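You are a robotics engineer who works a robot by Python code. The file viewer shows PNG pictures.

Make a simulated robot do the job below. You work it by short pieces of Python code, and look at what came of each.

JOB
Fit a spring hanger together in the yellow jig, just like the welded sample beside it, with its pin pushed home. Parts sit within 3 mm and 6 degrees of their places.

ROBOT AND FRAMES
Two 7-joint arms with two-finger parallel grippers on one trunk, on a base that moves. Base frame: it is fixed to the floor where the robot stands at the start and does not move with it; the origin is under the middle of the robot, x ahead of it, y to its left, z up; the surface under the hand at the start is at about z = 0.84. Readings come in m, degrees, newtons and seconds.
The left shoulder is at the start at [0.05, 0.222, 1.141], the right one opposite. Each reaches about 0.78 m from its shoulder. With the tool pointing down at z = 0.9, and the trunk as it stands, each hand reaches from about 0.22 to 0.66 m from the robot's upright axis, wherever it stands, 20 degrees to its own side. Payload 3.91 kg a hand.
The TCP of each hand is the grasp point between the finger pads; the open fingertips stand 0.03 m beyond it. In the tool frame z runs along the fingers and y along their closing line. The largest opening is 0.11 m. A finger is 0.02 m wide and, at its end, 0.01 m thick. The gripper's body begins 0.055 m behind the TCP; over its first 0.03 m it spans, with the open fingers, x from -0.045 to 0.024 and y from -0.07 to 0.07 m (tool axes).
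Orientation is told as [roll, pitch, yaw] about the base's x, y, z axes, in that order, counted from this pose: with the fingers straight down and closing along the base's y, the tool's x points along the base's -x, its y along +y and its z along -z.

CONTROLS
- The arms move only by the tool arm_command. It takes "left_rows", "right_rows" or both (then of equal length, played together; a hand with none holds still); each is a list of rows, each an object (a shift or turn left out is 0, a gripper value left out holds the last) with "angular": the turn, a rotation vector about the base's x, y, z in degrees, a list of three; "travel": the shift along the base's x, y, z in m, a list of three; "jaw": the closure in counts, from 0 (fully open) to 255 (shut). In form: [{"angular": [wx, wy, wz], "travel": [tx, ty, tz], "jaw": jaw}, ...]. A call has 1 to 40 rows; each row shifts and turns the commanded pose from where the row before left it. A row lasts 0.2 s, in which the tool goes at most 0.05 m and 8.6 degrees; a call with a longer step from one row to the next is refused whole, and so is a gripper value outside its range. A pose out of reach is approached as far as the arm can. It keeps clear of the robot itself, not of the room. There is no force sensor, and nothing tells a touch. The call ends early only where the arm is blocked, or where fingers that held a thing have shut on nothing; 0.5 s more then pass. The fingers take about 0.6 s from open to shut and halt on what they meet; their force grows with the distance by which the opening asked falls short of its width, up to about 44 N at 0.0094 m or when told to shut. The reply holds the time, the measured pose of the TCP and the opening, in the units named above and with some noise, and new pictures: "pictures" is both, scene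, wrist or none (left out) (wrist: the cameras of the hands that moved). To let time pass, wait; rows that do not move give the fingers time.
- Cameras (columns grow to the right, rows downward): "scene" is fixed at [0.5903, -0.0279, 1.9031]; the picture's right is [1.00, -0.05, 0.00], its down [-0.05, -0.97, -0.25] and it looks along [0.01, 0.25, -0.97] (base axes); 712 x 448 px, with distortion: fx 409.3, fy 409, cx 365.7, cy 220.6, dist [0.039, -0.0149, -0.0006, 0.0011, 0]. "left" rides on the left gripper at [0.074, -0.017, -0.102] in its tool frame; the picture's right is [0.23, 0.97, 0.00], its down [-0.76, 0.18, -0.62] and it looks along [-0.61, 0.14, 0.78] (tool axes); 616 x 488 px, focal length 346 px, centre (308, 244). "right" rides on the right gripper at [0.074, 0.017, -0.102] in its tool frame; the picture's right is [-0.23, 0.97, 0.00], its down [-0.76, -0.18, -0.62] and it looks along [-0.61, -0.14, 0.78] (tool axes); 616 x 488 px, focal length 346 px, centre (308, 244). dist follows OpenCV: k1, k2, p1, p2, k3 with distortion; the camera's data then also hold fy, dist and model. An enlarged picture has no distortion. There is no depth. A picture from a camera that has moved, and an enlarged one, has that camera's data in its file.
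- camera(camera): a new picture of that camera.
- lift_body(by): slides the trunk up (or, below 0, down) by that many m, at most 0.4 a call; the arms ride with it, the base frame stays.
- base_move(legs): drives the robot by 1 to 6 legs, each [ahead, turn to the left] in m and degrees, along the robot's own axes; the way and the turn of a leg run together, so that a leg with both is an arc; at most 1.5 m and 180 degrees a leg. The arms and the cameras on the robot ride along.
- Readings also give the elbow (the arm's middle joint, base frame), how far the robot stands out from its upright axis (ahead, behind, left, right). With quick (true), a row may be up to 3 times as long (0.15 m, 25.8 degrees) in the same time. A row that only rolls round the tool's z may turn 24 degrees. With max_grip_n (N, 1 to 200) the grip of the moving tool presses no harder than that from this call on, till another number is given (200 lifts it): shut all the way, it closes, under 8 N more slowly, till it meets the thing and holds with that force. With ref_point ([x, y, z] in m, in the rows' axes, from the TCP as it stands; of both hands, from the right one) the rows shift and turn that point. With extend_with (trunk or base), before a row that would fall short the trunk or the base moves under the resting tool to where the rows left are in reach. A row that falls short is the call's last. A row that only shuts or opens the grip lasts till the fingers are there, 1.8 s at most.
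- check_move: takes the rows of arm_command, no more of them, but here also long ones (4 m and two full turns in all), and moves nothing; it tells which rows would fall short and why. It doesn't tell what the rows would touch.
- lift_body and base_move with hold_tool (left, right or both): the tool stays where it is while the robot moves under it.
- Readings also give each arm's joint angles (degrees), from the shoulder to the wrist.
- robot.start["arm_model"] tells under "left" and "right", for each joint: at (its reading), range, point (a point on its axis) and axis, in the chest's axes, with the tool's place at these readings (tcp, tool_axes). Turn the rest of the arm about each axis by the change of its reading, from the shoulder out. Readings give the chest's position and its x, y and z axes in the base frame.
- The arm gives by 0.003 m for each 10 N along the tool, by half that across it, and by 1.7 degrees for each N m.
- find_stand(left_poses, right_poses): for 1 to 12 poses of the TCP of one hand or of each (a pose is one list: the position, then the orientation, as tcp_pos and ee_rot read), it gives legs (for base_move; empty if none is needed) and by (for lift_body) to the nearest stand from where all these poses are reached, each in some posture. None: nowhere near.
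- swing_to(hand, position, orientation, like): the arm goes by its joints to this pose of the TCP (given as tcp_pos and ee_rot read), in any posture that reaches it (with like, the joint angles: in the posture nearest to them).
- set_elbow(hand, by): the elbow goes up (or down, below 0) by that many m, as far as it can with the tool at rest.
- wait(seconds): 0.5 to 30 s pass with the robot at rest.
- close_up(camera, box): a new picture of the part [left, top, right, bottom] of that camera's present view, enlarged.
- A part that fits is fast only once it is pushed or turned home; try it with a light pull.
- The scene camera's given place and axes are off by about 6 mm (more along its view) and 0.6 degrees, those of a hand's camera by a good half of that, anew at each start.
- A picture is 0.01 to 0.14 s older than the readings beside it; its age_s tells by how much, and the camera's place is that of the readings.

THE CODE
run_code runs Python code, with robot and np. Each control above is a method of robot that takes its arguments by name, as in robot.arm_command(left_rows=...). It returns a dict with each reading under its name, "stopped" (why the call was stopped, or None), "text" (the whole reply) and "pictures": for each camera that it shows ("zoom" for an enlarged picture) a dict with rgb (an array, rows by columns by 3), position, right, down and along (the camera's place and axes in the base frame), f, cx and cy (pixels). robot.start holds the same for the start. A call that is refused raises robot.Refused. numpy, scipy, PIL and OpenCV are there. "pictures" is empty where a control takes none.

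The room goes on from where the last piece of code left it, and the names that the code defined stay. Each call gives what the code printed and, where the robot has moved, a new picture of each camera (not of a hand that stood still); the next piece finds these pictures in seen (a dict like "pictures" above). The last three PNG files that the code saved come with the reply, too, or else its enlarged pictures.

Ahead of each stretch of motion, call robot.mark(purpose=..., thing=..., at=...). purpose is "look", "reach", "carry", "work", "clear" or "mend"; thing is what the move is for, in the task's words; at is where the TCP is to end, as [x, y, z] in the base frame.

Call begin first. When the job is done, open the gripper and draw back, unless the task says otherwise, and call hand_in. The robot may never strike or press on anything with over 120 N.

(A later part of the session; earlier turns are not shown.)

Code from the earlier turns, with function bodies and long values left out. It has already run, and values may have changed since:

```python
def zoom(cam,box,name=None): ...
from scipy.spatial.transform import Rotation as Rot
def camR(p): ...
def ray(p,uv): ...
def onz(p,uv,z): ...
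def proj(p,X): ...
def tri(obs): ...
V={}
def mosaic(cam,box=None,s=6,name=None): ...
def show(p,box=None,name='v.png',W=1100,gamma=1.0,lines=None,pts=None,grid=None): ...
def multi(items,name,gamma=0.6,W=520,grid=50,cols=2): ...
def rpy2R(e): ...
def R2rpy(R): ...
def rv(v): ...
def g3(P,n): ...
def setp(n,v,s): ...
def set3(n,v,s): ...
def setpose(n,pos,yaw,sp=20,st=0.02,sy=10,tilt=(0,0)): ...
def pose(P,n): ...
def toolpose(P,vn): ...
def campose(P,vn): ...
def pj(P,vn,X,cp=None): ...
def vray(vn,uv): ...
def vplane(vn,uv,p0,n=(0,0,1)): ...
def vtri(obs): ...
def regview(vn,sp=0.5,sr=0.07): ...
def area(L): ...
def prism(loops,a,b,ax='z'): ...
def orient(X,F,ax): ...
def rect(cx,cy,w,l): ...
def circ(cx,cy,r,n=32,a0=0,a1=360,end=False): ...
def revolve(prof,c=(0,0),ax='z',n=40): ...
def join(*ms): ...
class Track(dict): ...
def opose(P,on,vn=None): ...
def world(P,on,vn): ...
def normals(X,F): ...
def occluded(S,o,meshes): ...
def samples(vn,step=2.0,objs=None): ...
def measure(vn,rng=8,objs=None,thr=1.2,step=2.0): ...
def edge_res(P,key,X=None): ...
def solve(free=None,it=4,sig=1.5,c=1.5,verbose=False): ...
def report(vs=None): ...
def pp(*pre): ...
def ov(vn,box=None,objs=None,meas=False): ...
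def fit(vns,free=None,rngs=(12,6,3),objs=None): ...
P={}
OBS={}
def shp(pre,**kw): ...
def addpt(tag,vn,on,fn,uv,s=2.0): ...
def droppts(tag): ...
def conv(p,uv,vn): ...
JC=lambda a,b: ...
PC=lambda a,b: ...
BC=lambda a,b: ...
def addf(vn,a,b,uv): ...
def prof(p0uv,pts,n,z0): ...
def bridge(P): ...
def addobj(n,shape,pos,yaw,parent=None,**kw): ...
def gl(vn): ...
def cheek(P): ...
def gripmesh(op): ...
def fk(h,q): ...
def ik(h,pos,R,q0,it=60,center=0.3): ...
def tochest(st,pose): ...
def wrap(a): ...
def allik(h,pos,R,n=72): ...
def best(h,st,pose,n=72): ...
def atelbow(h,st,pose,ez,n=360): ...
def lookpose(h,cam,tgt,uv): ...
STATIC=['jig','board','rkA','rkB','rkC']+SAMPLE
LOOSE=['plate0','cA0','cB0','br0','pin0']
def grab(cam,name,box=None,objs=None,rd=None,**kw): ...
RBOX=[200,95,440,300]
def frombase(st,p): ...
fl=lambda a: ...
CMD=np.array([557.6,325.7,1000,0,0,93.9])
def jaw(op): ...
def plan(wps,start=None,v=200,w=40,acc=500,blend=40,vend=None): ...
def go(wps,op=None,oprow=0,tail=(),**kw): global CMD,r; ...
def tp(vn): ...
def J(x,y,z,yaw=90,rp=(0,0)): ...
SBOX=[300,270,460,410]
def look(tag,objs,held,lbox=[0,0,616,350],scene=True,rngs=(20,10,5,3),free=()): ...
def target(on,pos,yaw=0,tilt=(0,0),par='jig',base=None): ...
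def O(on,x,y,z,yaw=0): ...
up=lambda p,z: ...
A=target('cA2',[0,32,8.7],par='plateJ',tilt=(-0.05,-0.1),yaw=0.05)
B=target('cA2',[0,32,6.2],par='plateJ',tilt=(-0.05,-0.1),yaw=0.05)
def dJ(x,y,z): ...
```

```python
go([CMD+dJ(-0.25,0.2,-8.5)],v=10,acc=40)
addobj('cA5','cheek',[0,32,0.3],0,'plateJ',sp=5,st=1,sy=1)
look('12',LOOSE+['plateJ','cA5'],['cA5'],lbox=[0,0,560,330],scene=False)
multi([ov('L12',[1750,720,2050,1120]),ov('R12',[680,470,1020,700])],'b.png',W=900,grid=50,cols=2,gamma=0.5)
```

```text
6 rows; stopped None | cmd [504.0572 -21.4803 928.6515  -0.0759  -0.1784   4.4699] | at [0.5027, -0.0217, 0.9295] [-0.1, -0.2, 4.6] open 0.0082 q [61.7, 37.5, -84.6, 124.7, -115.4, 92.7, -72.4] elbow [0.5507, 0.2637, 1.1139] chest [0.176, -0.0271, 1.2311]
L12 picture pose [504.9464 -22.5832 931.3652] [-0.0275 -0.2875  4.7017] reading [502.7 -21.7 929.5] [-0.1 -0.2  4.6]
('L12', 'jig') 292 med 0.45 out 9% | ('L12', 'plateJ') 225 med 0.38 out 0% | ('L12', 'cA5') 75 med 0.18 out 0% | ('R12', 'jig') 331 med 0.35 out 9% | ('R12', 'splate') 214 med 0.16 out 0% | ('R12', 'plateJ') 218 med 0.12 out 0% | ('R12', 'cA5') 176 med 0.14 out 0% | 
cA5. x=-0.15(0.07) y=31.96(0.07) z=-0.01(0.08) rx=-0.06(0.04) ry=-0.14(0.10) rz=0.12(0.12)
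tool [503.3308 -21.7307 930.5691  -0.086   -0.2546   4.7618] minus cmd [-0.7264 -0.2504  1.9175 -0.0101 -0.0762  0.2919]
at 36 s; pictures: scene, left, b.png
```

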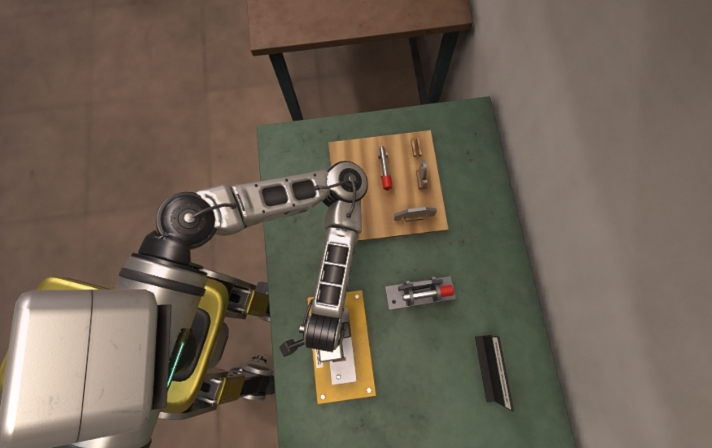

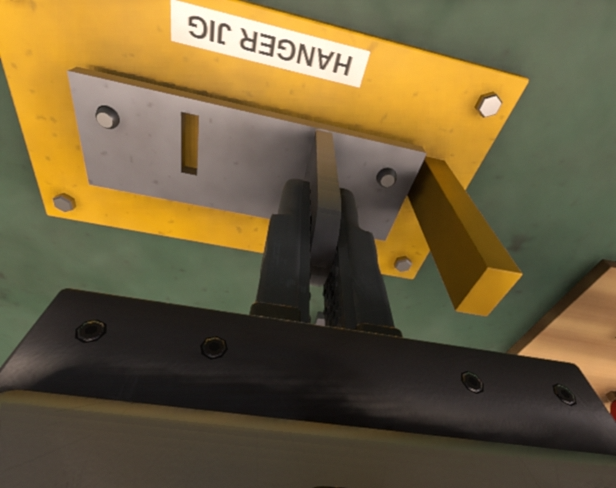

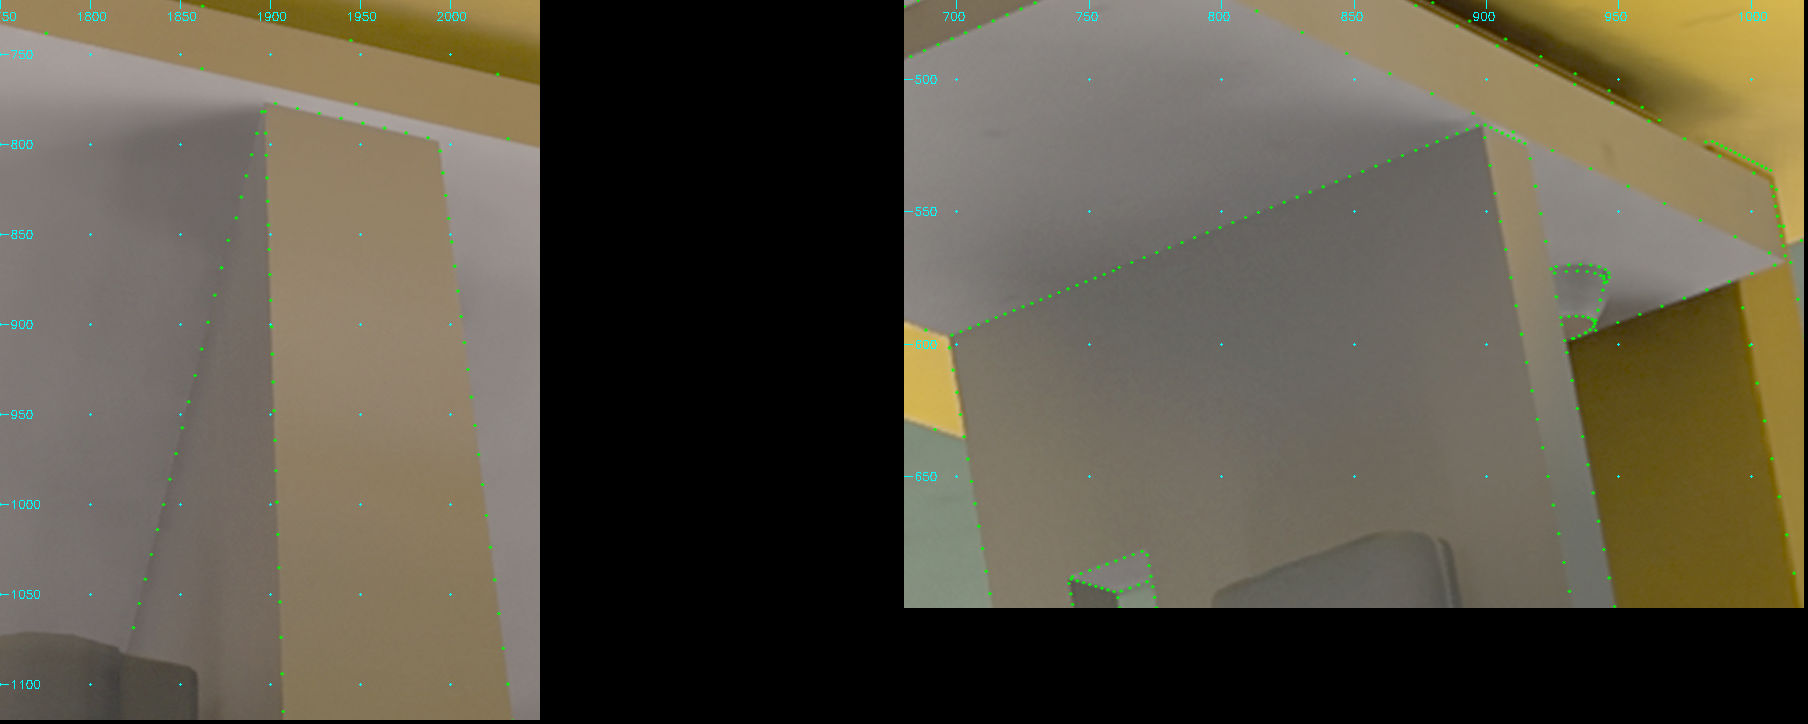

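```python
ERR=np.array([-0.5,-0.6,0.3,0.1,0.0,0.05])
G=O('cB0',-8,0,65,180)-ERR
wps=[up(CMD,1012),up(G,1005),G]
rows,Q=plan(wps,blend=[30,30]);c=robot.check_move(left_rows=rows)['text'];print(G,len(rows),c)
assert 'every row' in c
robot.mark(purpose='clear',thing='first cheek',at=fl(CMD[:3]/1000))
r=robot.arm_command(left_rows=[dict(jaw=jaw(32))]);print(r['left_opening'])
robot.mark(purpose='reach',thing='second cheek',at=fl(G[:3]/1000))
go(wps,blend=[30,30])
grab('left','L13',[0,0,616,350],objs=STATIC+LOOSE,rd=r)
fit(['L13'],free=['L13.'],rngs=(25,10,5,3));report(['L13']);print(tp('L13'),tp('L13')-O('cB0',-8,0,65,180))
addobj('cAJ','cheek',[0,32,0],0,'plateJ',sp=[1,1,0.2],st=3,sy=1)
grab('right','R13',RBOX,objs=STATIC+LOOSE+['plateJ','cAJ'],holder='L13',tool=toolpose(P,'R2'));regview('R13',0.1,0.02)
grab('scene','S13',SBOX,objs=STATIC+['plateJ','cAJ'])
fit(['R13','S13'],free=['R13.','cAJ.'],rngs=(8,5,3));pp('cAJ.')
multi([ov('L13'),ov('R13',objs=['cAJ','plateJ'])],'a.png',W=900,grid=200,cols=2)
```

```text
[750.6248 373.0273 920.892   -0.1      0.      93.8639] 18 every row is in reach
0.032
18 rows; stopped None | cmd [750.6248 373.0273 920.892   -0.1      0.      93.8639] | at [0.7508, 0.3733, 0.9213] [0.1, 0.0, 94.1] open 0.032 q [59.0, 70.3, -70.6, 64.0, -94.8, 76.8, -76.0] elbow [0.4692, 0.4008, 1.1802] chest [0.177, -0.0271, 1.2332]
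L13 picture pose [750.0984 373.1988 919.7494] [ 0.017  -0.0342 94.1835] reading [750.8 373.3 921.3] [ 0.1  0.  94.1]
('L13', 'board') 18 med 0.51 out 0% | ('L13', 'rkA') 103 med 0.31 out 0% | ('L13', 'rkB') 122 med 0.80 out 12% | ('L13', 'cB0') 248 med 0.33 out 2% | ('L13', 'pin0') 146 med 0.54 out 4% | 
[750.712  372.8045 919.6521   0.1447  -0.0501  94.2058] [ 0.5871  0.3771 -1.5399  0.1447 -0.0501  0.2918]
cAJ. x=-0.21(0.07) y=31.97(0.07) z=-0.01(0.05) rx=0.01(0.08) ry=0.06(0.08) rz=-0.01(0.09)
at 40 s; pictures: scene, left, a.png
```

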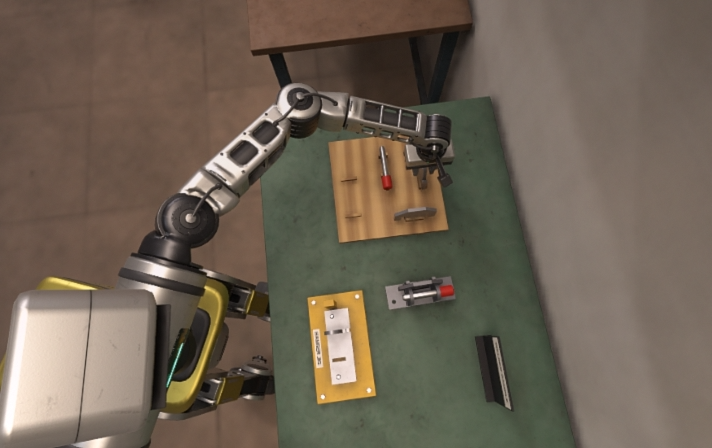

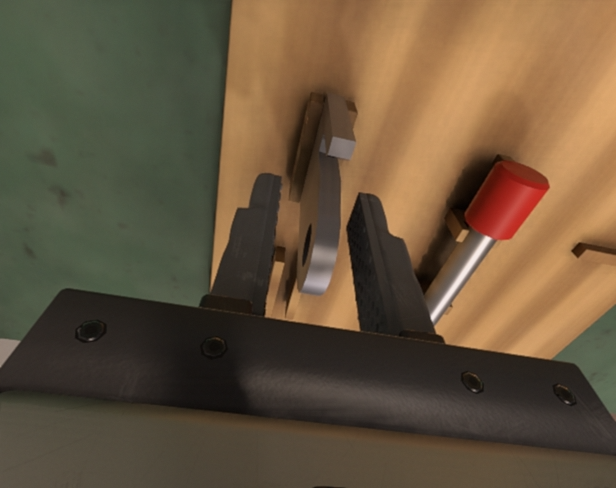

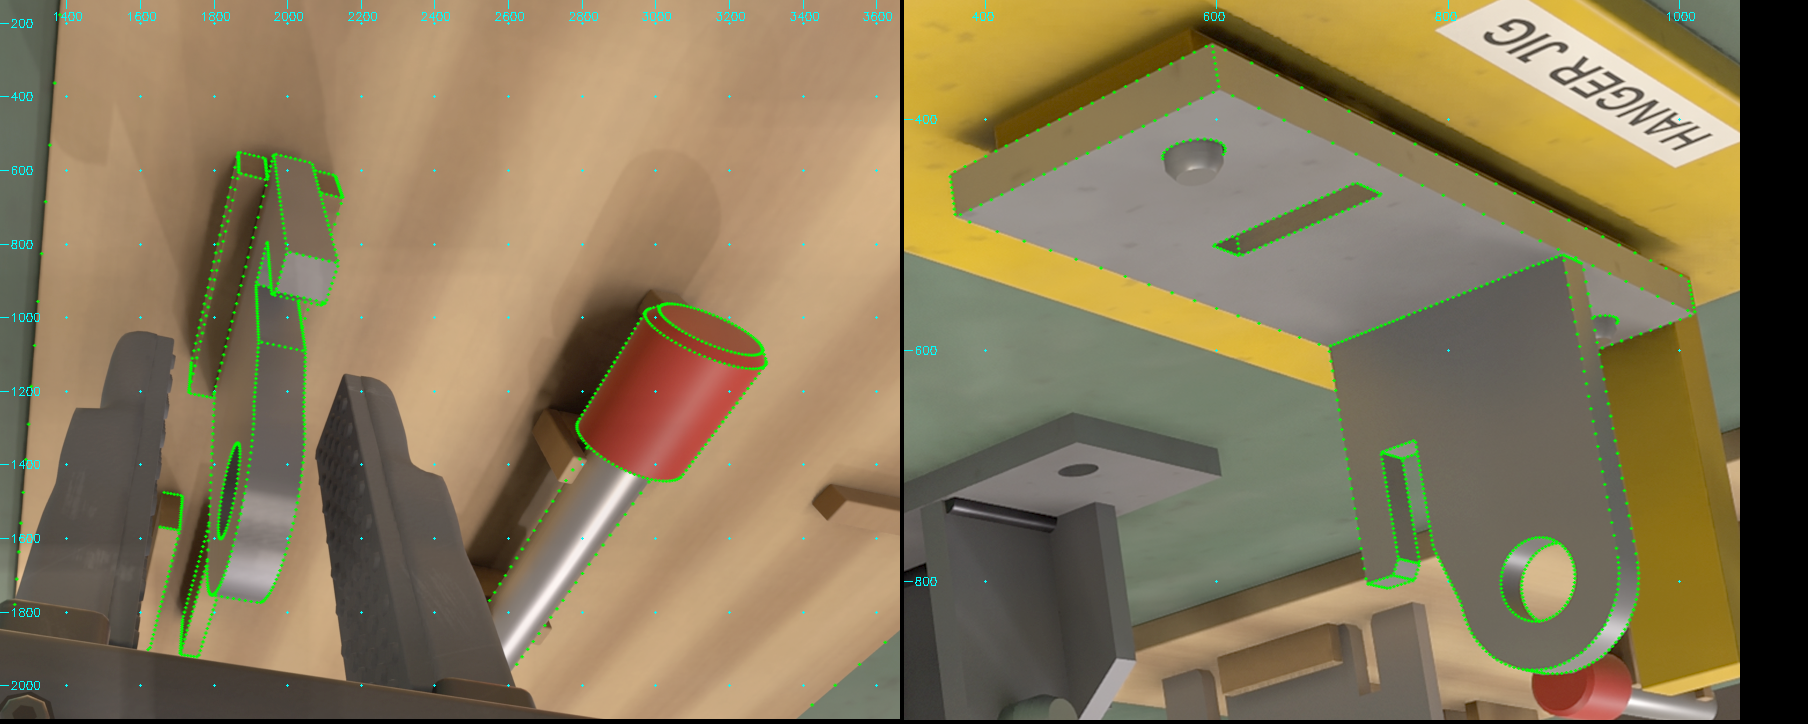

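```python
ERR=np.array([-0.3,-0.3,-0.6,0.0,0.0,0.0])
H=O('plateJ',-8.3,-32,63.5+12,180)-ERR
wps=[up(CMD,1035),up(H,1035),H]
rows,Q=plan(wps,blend=[45,30]);c=robot.check_move(left_rows=rows)['text'];print(H,len(rows),c)
assert 'every row' in c
robot.mark(purpose='carry',thing='second cheek',at=fl(O('plateJ',-8.3,-32,63.5)[:3]/1000))
r=robot.arm_command(left_rows=[dict(jaw=255)]);print(r['left_opening'],r['stopped'])
assert 0.004<r['left_opening']<0.010
go(wps,blend=[45,30],acc=400)
LOOSE.remove('cB0');ASM=['plateJ','cAJ']
addobj('cB1','cheek',[0,-32,12],0,'plateJ',sp=5,st=1,sy=1)
look('14',LOOSE+ASM+['cB1'],['cB1'],scene=False)
multi([ov('L14'),ov('R14',objs=['cB1','plateJ'])],'a.png',W=900,grid=200,cols=2)
```

```text
[509.6835 -85.1315 941.1979   0.       0.     184.6136] 21 every row is in reach
0.008 None
21 rows; stopped None | cmd [509.6835 -85.1315 941.1979   0.       0.     184.6136] | at [0.5078, -0.0858, 0.9413] [0.3, 0.1, -175.4] open 0.008 q [69.8, 25.1, -89.3, 114.6, -110.0, 90.3, 111.2] elbow [0.5755, 0.201, 1.136] chest [0.1772, -0.0267, 1.2311]
L14 picture pose [508.199  -86.0805 941.2355] [   0.3072    0.0454 -175.2845] reading [507.8 -85.8 941.3] [   0.3    0.1 -175.4]
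('L14', 'jig') 200 med 0.69 out 13% | ('L14', 'plateJ') 186 med 0.42 out 2% | ('L14', 'cB1') 140 med 0.22 out 2% | ('R14', 'jig') 341 med 0.41 out 9% | ('R14', 'splate') 191 med 0.15 out 0% | ('R14', 'plateJ') 201 med 0.18 out 0% | ('R14', 'cB1') 205 med 0.16 out 0% | 
cB1. x=-0.69(0.07) y=-32.05(0.06) z=12.79(0.05) rx=-0.14(0.05) ry=-0.12(0.08) rz=-0.03(0.06)
tool [ 508.5163  -85.3475  941.5686    0.1544   -0.0198 -175.3835] minus cmd [  -1.1673   -0.2159    0.3707    0.1544   -0.0198 -359.9972]
at 45 s; pictures: scene, left, a.png
```

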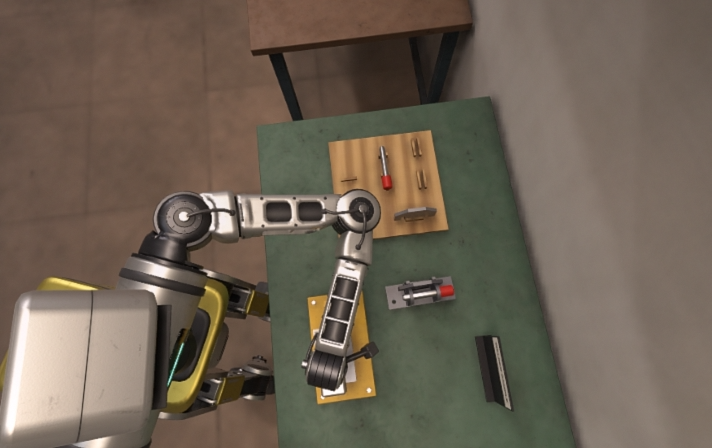

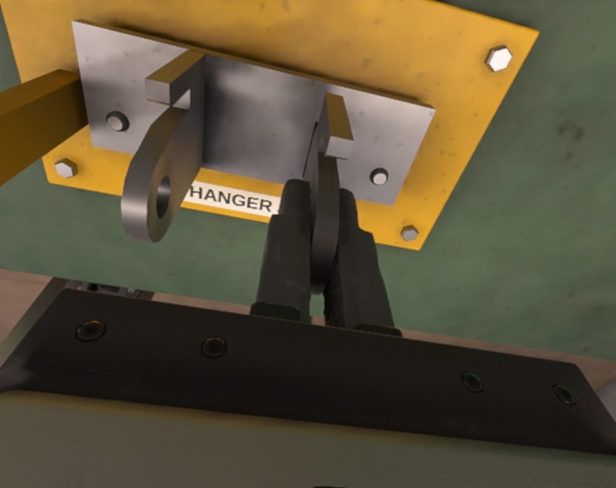

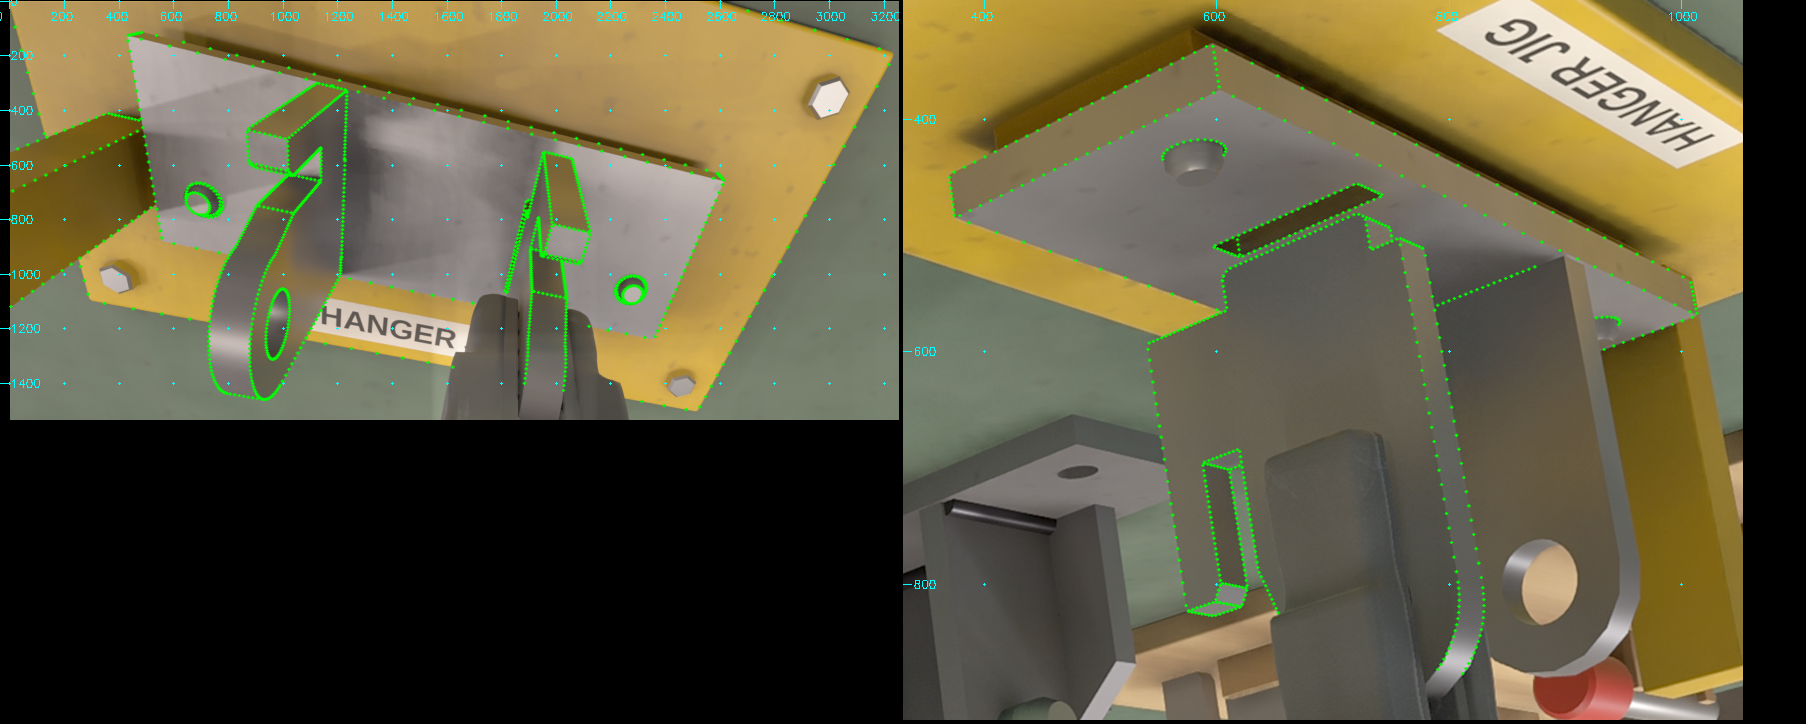

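```python
go([CMD+dJ(0.45,0.05,-3),CMD+dJ(0.45,0.05,-6.9)],v=8,acc=40,blend=0.5)
addobj('cB2','cheek',[0,-32,6.8],0,'plateJ',sp=5,st=1,sy=1)
look('15',LOOSE+ASM+['cB2'],['cB2'],lbox=[0,0,560,330],scene=False)
multi([ov('L15',[1750,620,2050,1120]),ov('R15',[520,400,860,630])],'b.png',W=900,grid=50,cols=2,gamma=0.5)
```

```text
6 rows; stopped None | cmd [510.1283 -85.0424 934.298    0.       0.     184.6136] | at [0.5092, -0.0862, 0.9363] [0.3, 0.1, -175.4] open 0.008 q [69.3, 25.1, -89.6, 113.9, -110.7, 89.7, 110.6] elbow [0.5719, 0.1943, 1.1326] chest [0.1769, -0.0266, 1.2312]
L15 picture pose [509.6569 -87.0061 936.1957] [   0.2684   -0.0105 -175.3742] reading [509.2 -86.2 936.3] [   0.3    0.1 -175.4]
('L15', 'jig') 202 med 0.64 out 12% | ('L15', 'plateJ') 186 med 0.49 out 3% | ('L15', 'cB2') 39 med 0.48 out 15% | ('R15', 'jig') 341 med 0.43 out 8% | ('R15', 'splate') 191 med 0.17 out 0% | ('R15', 'plateJ') 187 med 0.19 out 0% | ('R15', 'cB2') 186 med 0.37 out 1% | 
cB2. x=1.70(0.05) y=-31.74(0.03) z=7.14(0.06) rx=-0.84(0.04) ry=0.21(0.08) rz=-0.13(0.09)
tool [ 510.3631  -85.6085  936.2182    0.1789    0.0195 -175.3988] minus cmd [   0.2349   -0.566     1.9203    0.1789    0.0195 -360.0125]
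at 47 s; pictures: scene, left, b.png
```

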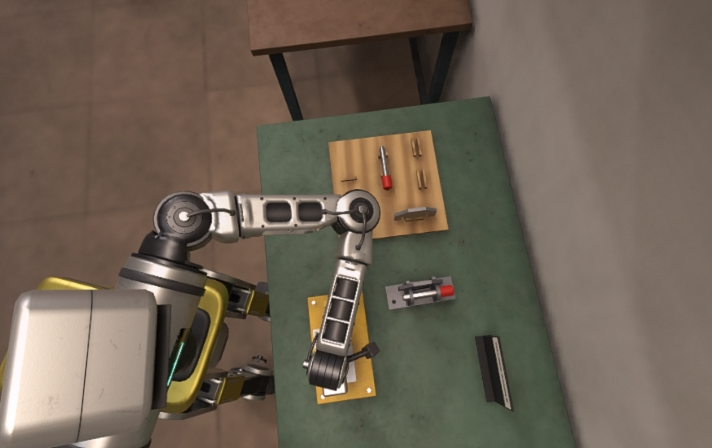

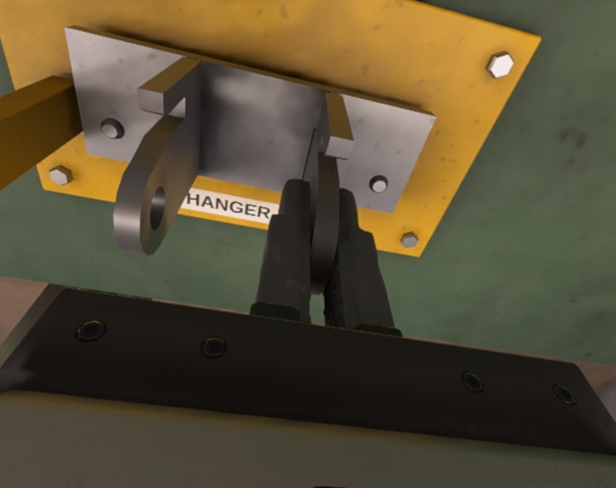

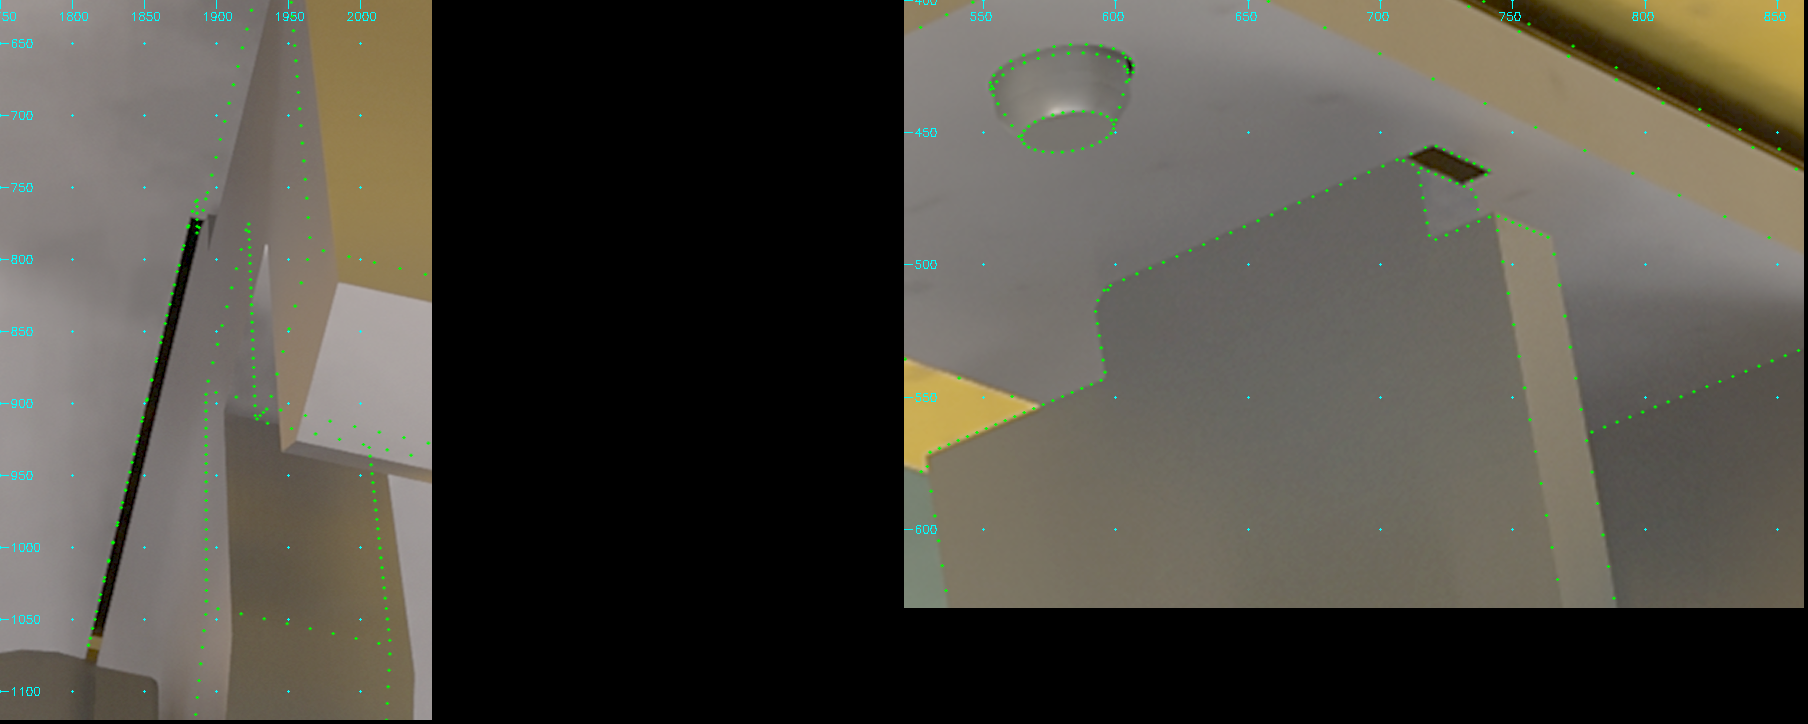

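```python
def inhand(on,vn):
    R,t=opose(P,on);Rt,pt=toolpose(P,vn);return Rt.T@R,Rt.T@(t-pt)
def fromhand(on,shape,ih,vn,par='plateJ'):
    Rt,pt=toolpose(P,vn);Rp,tp_=opose(P,par);R=Rp.T@Rt@ih[0];t=Rp.T@(Rt@ih[1]+pt-tp_)
    yaw=np.degrees(np.arctan2(R[1,0]-R[0,1],R[0,0]+R[1,1]));w=Rot.from_matrix(rv([0,0,-yaw])@R).as_rotvec(degrees=True)
    addobj(on,shape,t,yaw,par,sp=3,st=1,sy=1,tilt=w[:2]);print('by hand pose:',t,w[:2],round(yaw,2))
IH=inhand('cB1','L14')
del OBS[('L15','cB2')],OBS[('R15','cB2')];solve(['L15.','R15.'])
fromhand('cB2','cheek',IH,'L15')
fit(['L15','R15'],free=['L15.','R15.','cB2.'],rngs=(5,3));pp('cB2.');report(['L15']);print(tp('L15')-CMD)
def look2(tag,objs,on,shape,lbox=[0,0,616,350],scene=False,free=()):
    L,R_,S='L'+tag,'R'+tag,'S'+tag
    grab('left',L,lbox,objs=STATIC+objs+[on],rd=r)
    grab('right',R_,RBOX,objs=STATIC+objs+[on],holder=L,tool=toolpose(P,'R2'));regview(R_,0.1,0.02)
    if scene: grab('scene',S,SBOX,objs=STATIC+objs+[on],holder=L)
    fromhand(on,shape,IH,L)
    fit([L],free=[L+'.'],rngs=(25,12,6,3),objs=STATIC+objs);fit([R_],free=[R_+'.'],rngs=(4,),objs=STATIC+objs)
    fromhand(on,shape,IH,L)
    vs=[L,R_]+([S] if scene else [])
    fit(vs,free=[L+'.',R_+'.',on+'.']+list(free),rngs=(8,5,3))
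    for key in OBS:
        if key[0] in vs and key[1] in [on]+ASM:
            e=edge_res(P,key);print(key,len(e),'med %.2f out %d%%'%(np.median(np.abs(e)),100*np.mean(np.abs(e)>2)),end=' | ')
    print();pp(on+'.',*free);d=tp(L)-CMD;d[5]=wrap(d[5]);print('tool minus cmd',d)
multi([ov('L15',[1750,620,2050,1120]),ov('R15',[520,400,860,630])],'b.png',W=900,grid=50,cols=2,gamma=0.5)
```

```text
by hand pose: [  1.1752 -32.4891   7.4506] [-0.1626 -0.1584] -0.04
cB2. x=1.13(0.04) y=-32.53(0.02) z=7.49(0.05) rx=-0.20(0.03) ry=-0.11(0.05) rz=-0.02(0.04)
('L15', 'jig') 203 med 0.69 out 12% | ('L15', 'plateJ') 187 med 0.48 out 3% | ('L15', 'cAJ') 257 med 0.64 out 3% | ('L15', 'cB2') 164 med 0.19 out 0% | 
[   0.235    -0.5637    1.9194    0.1805    0.0198 -360.0111]
at 47 s; pictures: b.png
```

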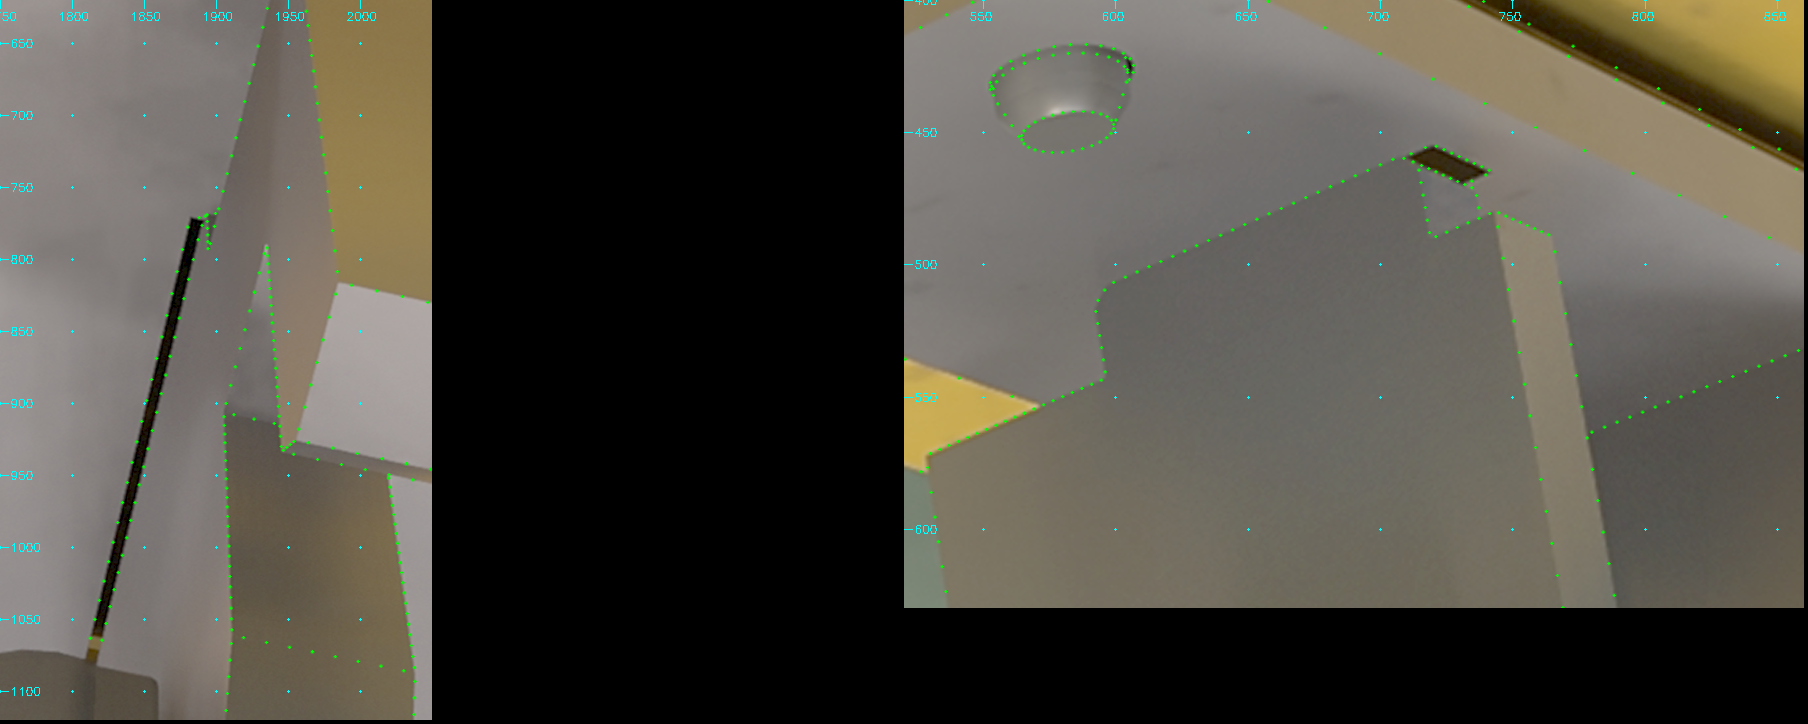

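```python
go([CMD+dJ(-1.1,0.75,0)],v=1.8,acc=10)
look2('16',LOOSE+ASM,'cB3','cheek',lbox=[0,0,560,330])
multi([ov('L16',[1750,620,2050,1120]),ov('R16',[520,400,860,630])],'b.png',W=900,grid=50,cols=2,gamma=0.5)
```

```text
5 rows; stopped None | cmd [508.9714 -84.3835 934.2982   0.       0.     184.6136] | at [0.5087, -0.0847, 0.9351] [0.3, 0.1, -175.4] open 0.008 q [69.1, 25.3, -89.8, 114.1, -110.9, 89.6, 110.7] elbow [0.5723, 0.1969, 1.1324] chest [0.1772, -0.0269, 1.231]
L16 picture pose [508.2131 -85.677  934.7145] [   0.2974   -0.0951 -175.3686] reading [508.7 -84.7 935.1] [   0.3    0.1 -175.4]
by hand pose: [ -0.7105 -32.0502   6.1366] [-0.2797 -0.1397] -0.03
by hand pose: [  0.3301 -31.5412   5.6923] [-0.1786 -0.0799] -0.08
('L16', 'plateJ') 165 med 0.72 out 3% | ('L16', 'cAJ') 261 med 0.55 out 4% | ('L16', 'cB3') 150 med 0.18 out 0% | ('R16', 'plateJ') 183 med 0.29 out 0% | ('R16', 'cAJ') 154 med 0.42 out 0% | ('R16', 'cB3') 184 med 0.20 out 1% | 
cB3. x=0.27(0.04) y=-31.57(0.04) z=5.80(0.05) rx=-0.25(0.04) ry=-0.00(0.06) rz=-0.06(0.06)
tool minus cmd [ 0.5226 -0.2872  0.1241  0.2066 -0.0443 -0.0525]
at 48 s; pictures: scene, b.png
```

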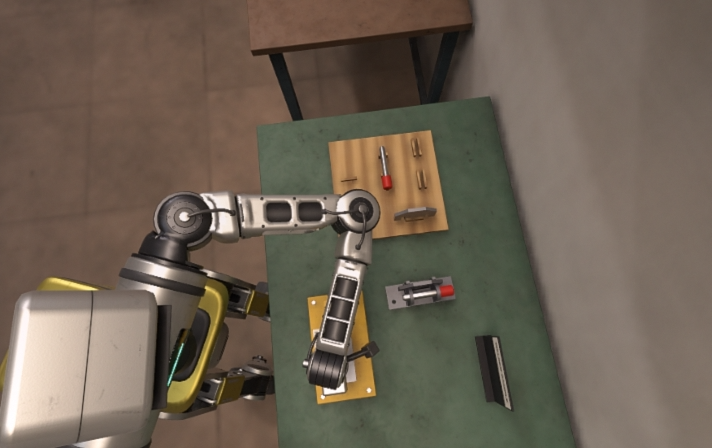

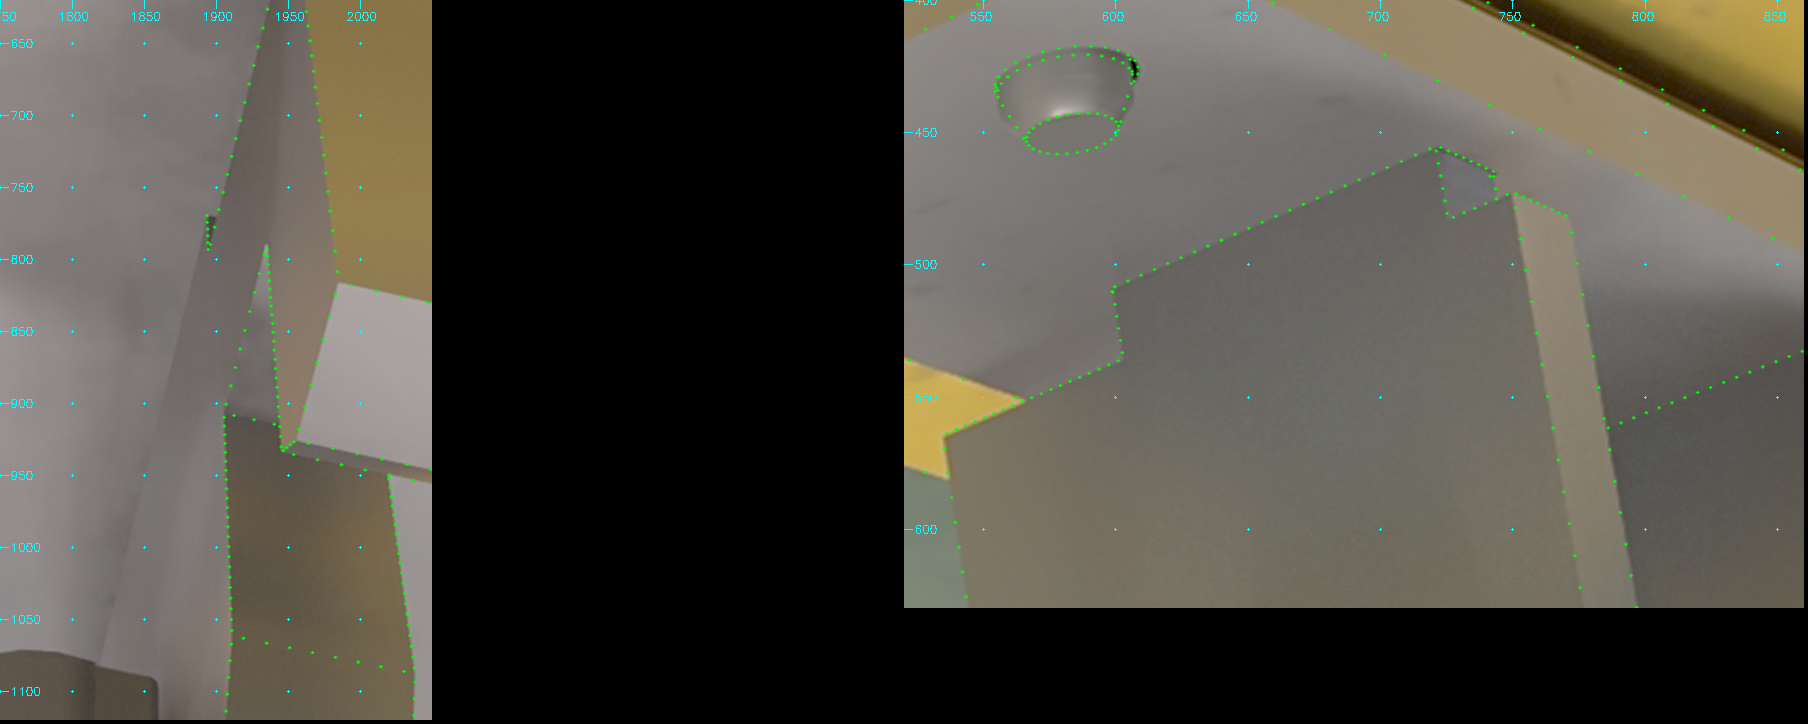

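```python
go([CMD+dJ(-0.3,-0.3,-7.3)],v=10,acc=40)
look2('17',LOOSE+ASM,'cB4','cheek',lbox=[0,0,560,330])
multi([ov('L17'),ov('R17',objs=['cB4','plateJ'])],'a.png',W=900,grid=200,cols=2)
```

```text
6 rows; stopped None | cmd [508.6968 -84.7035 926.9981   0.       0.     184.6136] | at [0.5085, -0.0842, 0.9286] [0.0, 0.1, -175.3] open 0.008 q [68.6, 25.1, -90.3, 113.5, -111.7, 89.2, 110.5] elbow [0.5701, 0.1966, 1.1312] chest [0.1771, -0.0267, 1.2312]
L17 picture pose [508.7398 -85.1038 928.9443] [  -0.0024    0.0425 -175.3058] reading [508.5 -84.2 928.6] [   0.     0.1 -175.3]
by hand pose: [ -0.4272 -31.1838   0.0107] [ 0.0203 -0.2083] 0.05
by hand pose: [  0.2403 -31.5588  -0.1285] [ 0.047  -0.2044] -0.05
('L17', 'plateJ') 167 med 0.57 out 2% | ('L17', 'cAJ') 257 med 0.67 out 6% | ('L17', 'cB4') 148 med 0.24 out 0% | ('R17', 'plateJ') 179 med 0.24 out 0% | ('R17', 'cAJ') 154 med 0.39 out 0% | ('R17', 'cB4') 178 med 0.16 out 0% | 
cB4. x=0.22(0.05) y=-31.62(0.04) z=0.04(0.06) rx=-0.02(0.04) ry=-0.13(0.06) rz=0.01(0.06)
tool minus cmd [ 0.6258 -0.279   1.6431 -0.0207  0.0728 -0.0167]
at 50 s; pictures: scene, left, a.png
```

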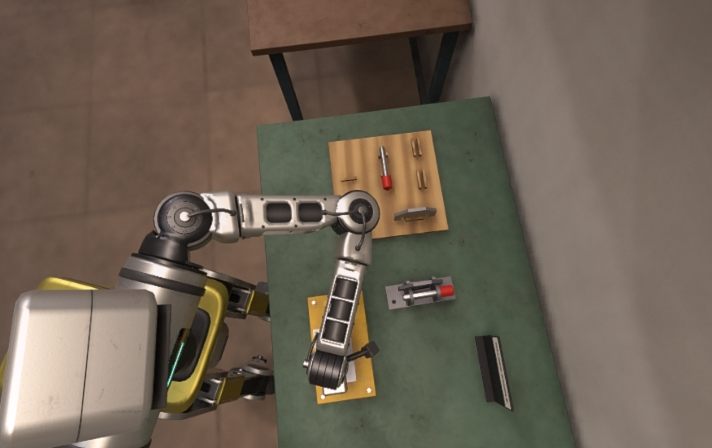

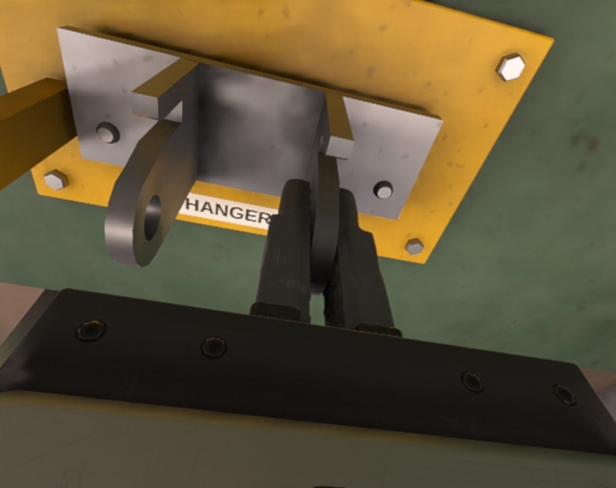

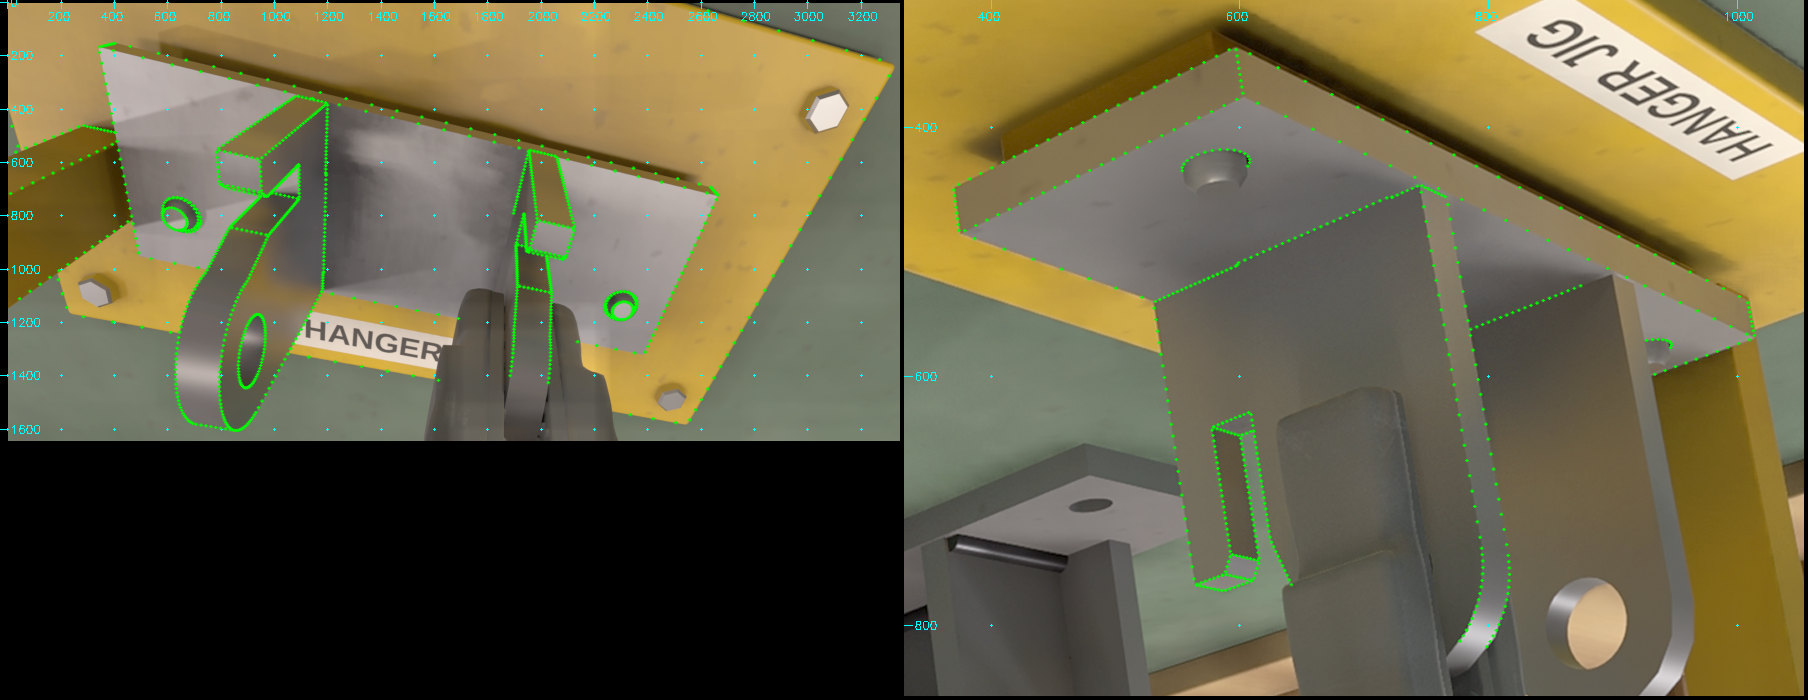

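```python
ERR=np.array([0.0,-0.4,-0.4,0.1,0.0,0.05])
G=O('br0',0,0,67,90)-ERR
wps=[up(CMD,1015),up(G,1000),G]
rows,Q=plan(wps,blend=[28,32]);c=robot.check_move(left_rows=rows)['text'];print(G,len(rows),c)
assert 'every row' in c
robot.mark(purpose='clear',thing='second cheek',at=fl(CMD[:3]/1000))
r=robot.arm_command(left_rows=[dict(jaw=jaw(32))]);print(r['left_opening'])
robot.mark(purpose='reach',thing='bridge plate',at=fl(G[:3]/1000))
go(wps,blend=[28,32])
grab('left','L18',[0,0,616,350],objs=STATIC+LOOSE,rd=r)
fit(['L18'],free=['L18.'],rngs=(25,10,5,3));report(['L18']);d=tp('L18')-O('br0',0,0,67,90);d[5]=wrap(d[5]);print(d)
addobj('plateK','plate',[-0.3,0,8.27],0,'jig',sp=[1,1,0.05],st=0.03,sy=1)
addobj('cAK','cheek',[0,32,0],0,'plateK',sp=[1,1,0.1],st=3,sy=1);addobj('cBK','cheek',[0,-32,0],0,'plateK',sp=[1,1,0.1],st=3,sy=1)
ASM=['plateK','cAK','cBK']
grab('right','R18',RBOX,objs=STATIC+LOOSE+ASM,holder='L18',tool=toolpose(P,'R2'));regview('R18',0.1,0.02)
grab('scene','S18',SBOX,objs=STATIC+ASM)
fit(['R18','S18'],free=['R18.']+[a+'.' for a in ASM],rngs=(8,5,3));pp(*[a+'.' for a in ASM])
multi([ov('L18'),ov('R18',objs=ASM)],'a.png',W=900,grid=200,cols=2)
```

```text
[722.4584 262.6598 916.3321  -0.1      0.     183.8713] 17 every row is in reach
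0.0319
17 rows; stopped None | cmd [722.4584 262.6598 916.3321  -0.1      0.     183.8713] | at [0.7246, 0.2626, 0.9159] [0.2, 0.0, -176.0] open 0.0319 q [64.2, 69.2, -79.4, 84.4, -97.6, 75.6, 36.6] elbow [0.4809, 0.3984, 1.181] chest [0.177, -0.0267, 1.2312]
L18 picture pose [722.7408 261.2548 916.9453] [   0.0974   -0.1662 -175.9078] reading [724.6 262.6 915.9] [   0.2    0.  -176. ]
('L18', 'board') 12 med 1.35 out 8% | ('L18', 'rkB') 199 med 0.54 out 4% | ('L18', 'rkC') 96 med 0.80 out 5% | ('L18', 'splate') 51 med 0.30 out 0% | ('L18', 'sc1') 55 med 0.38 out 1% | ('L18', 'sc2') 6 med 0.06 out 0% | ('L18', 'sbr') 61 med 0.34 out 1% | ('L18', 'br0') 293 med 0.57 out 1% | ('L18', 'pin0') 129 med 0.62 out 3% | 
[ 1.6518  0.3333  0.6816  0.1509 -0.0971  0.1586]
plateK. x=-0.28(0.05) y=0.21(0.05) z=8.27(0.03) rx=0.00(0.02) ry=0.00(0.03) rz=0.06(0.04)
cAK. x=-0.10(0.12) y=31.95(0.09) z=0.00(0.06) rx=0.05(0.08) ry=-0.02(0.12) rz=-0.07(0.11)
cBK. x=0.25(0.09) y=-31.72(0.11) z=0.00(0.05) rx=-0.08(0.09) ry=0.16(0.09) rz=-0.07(0.10)
at 54 s; pictures: scene, left, a.png
```

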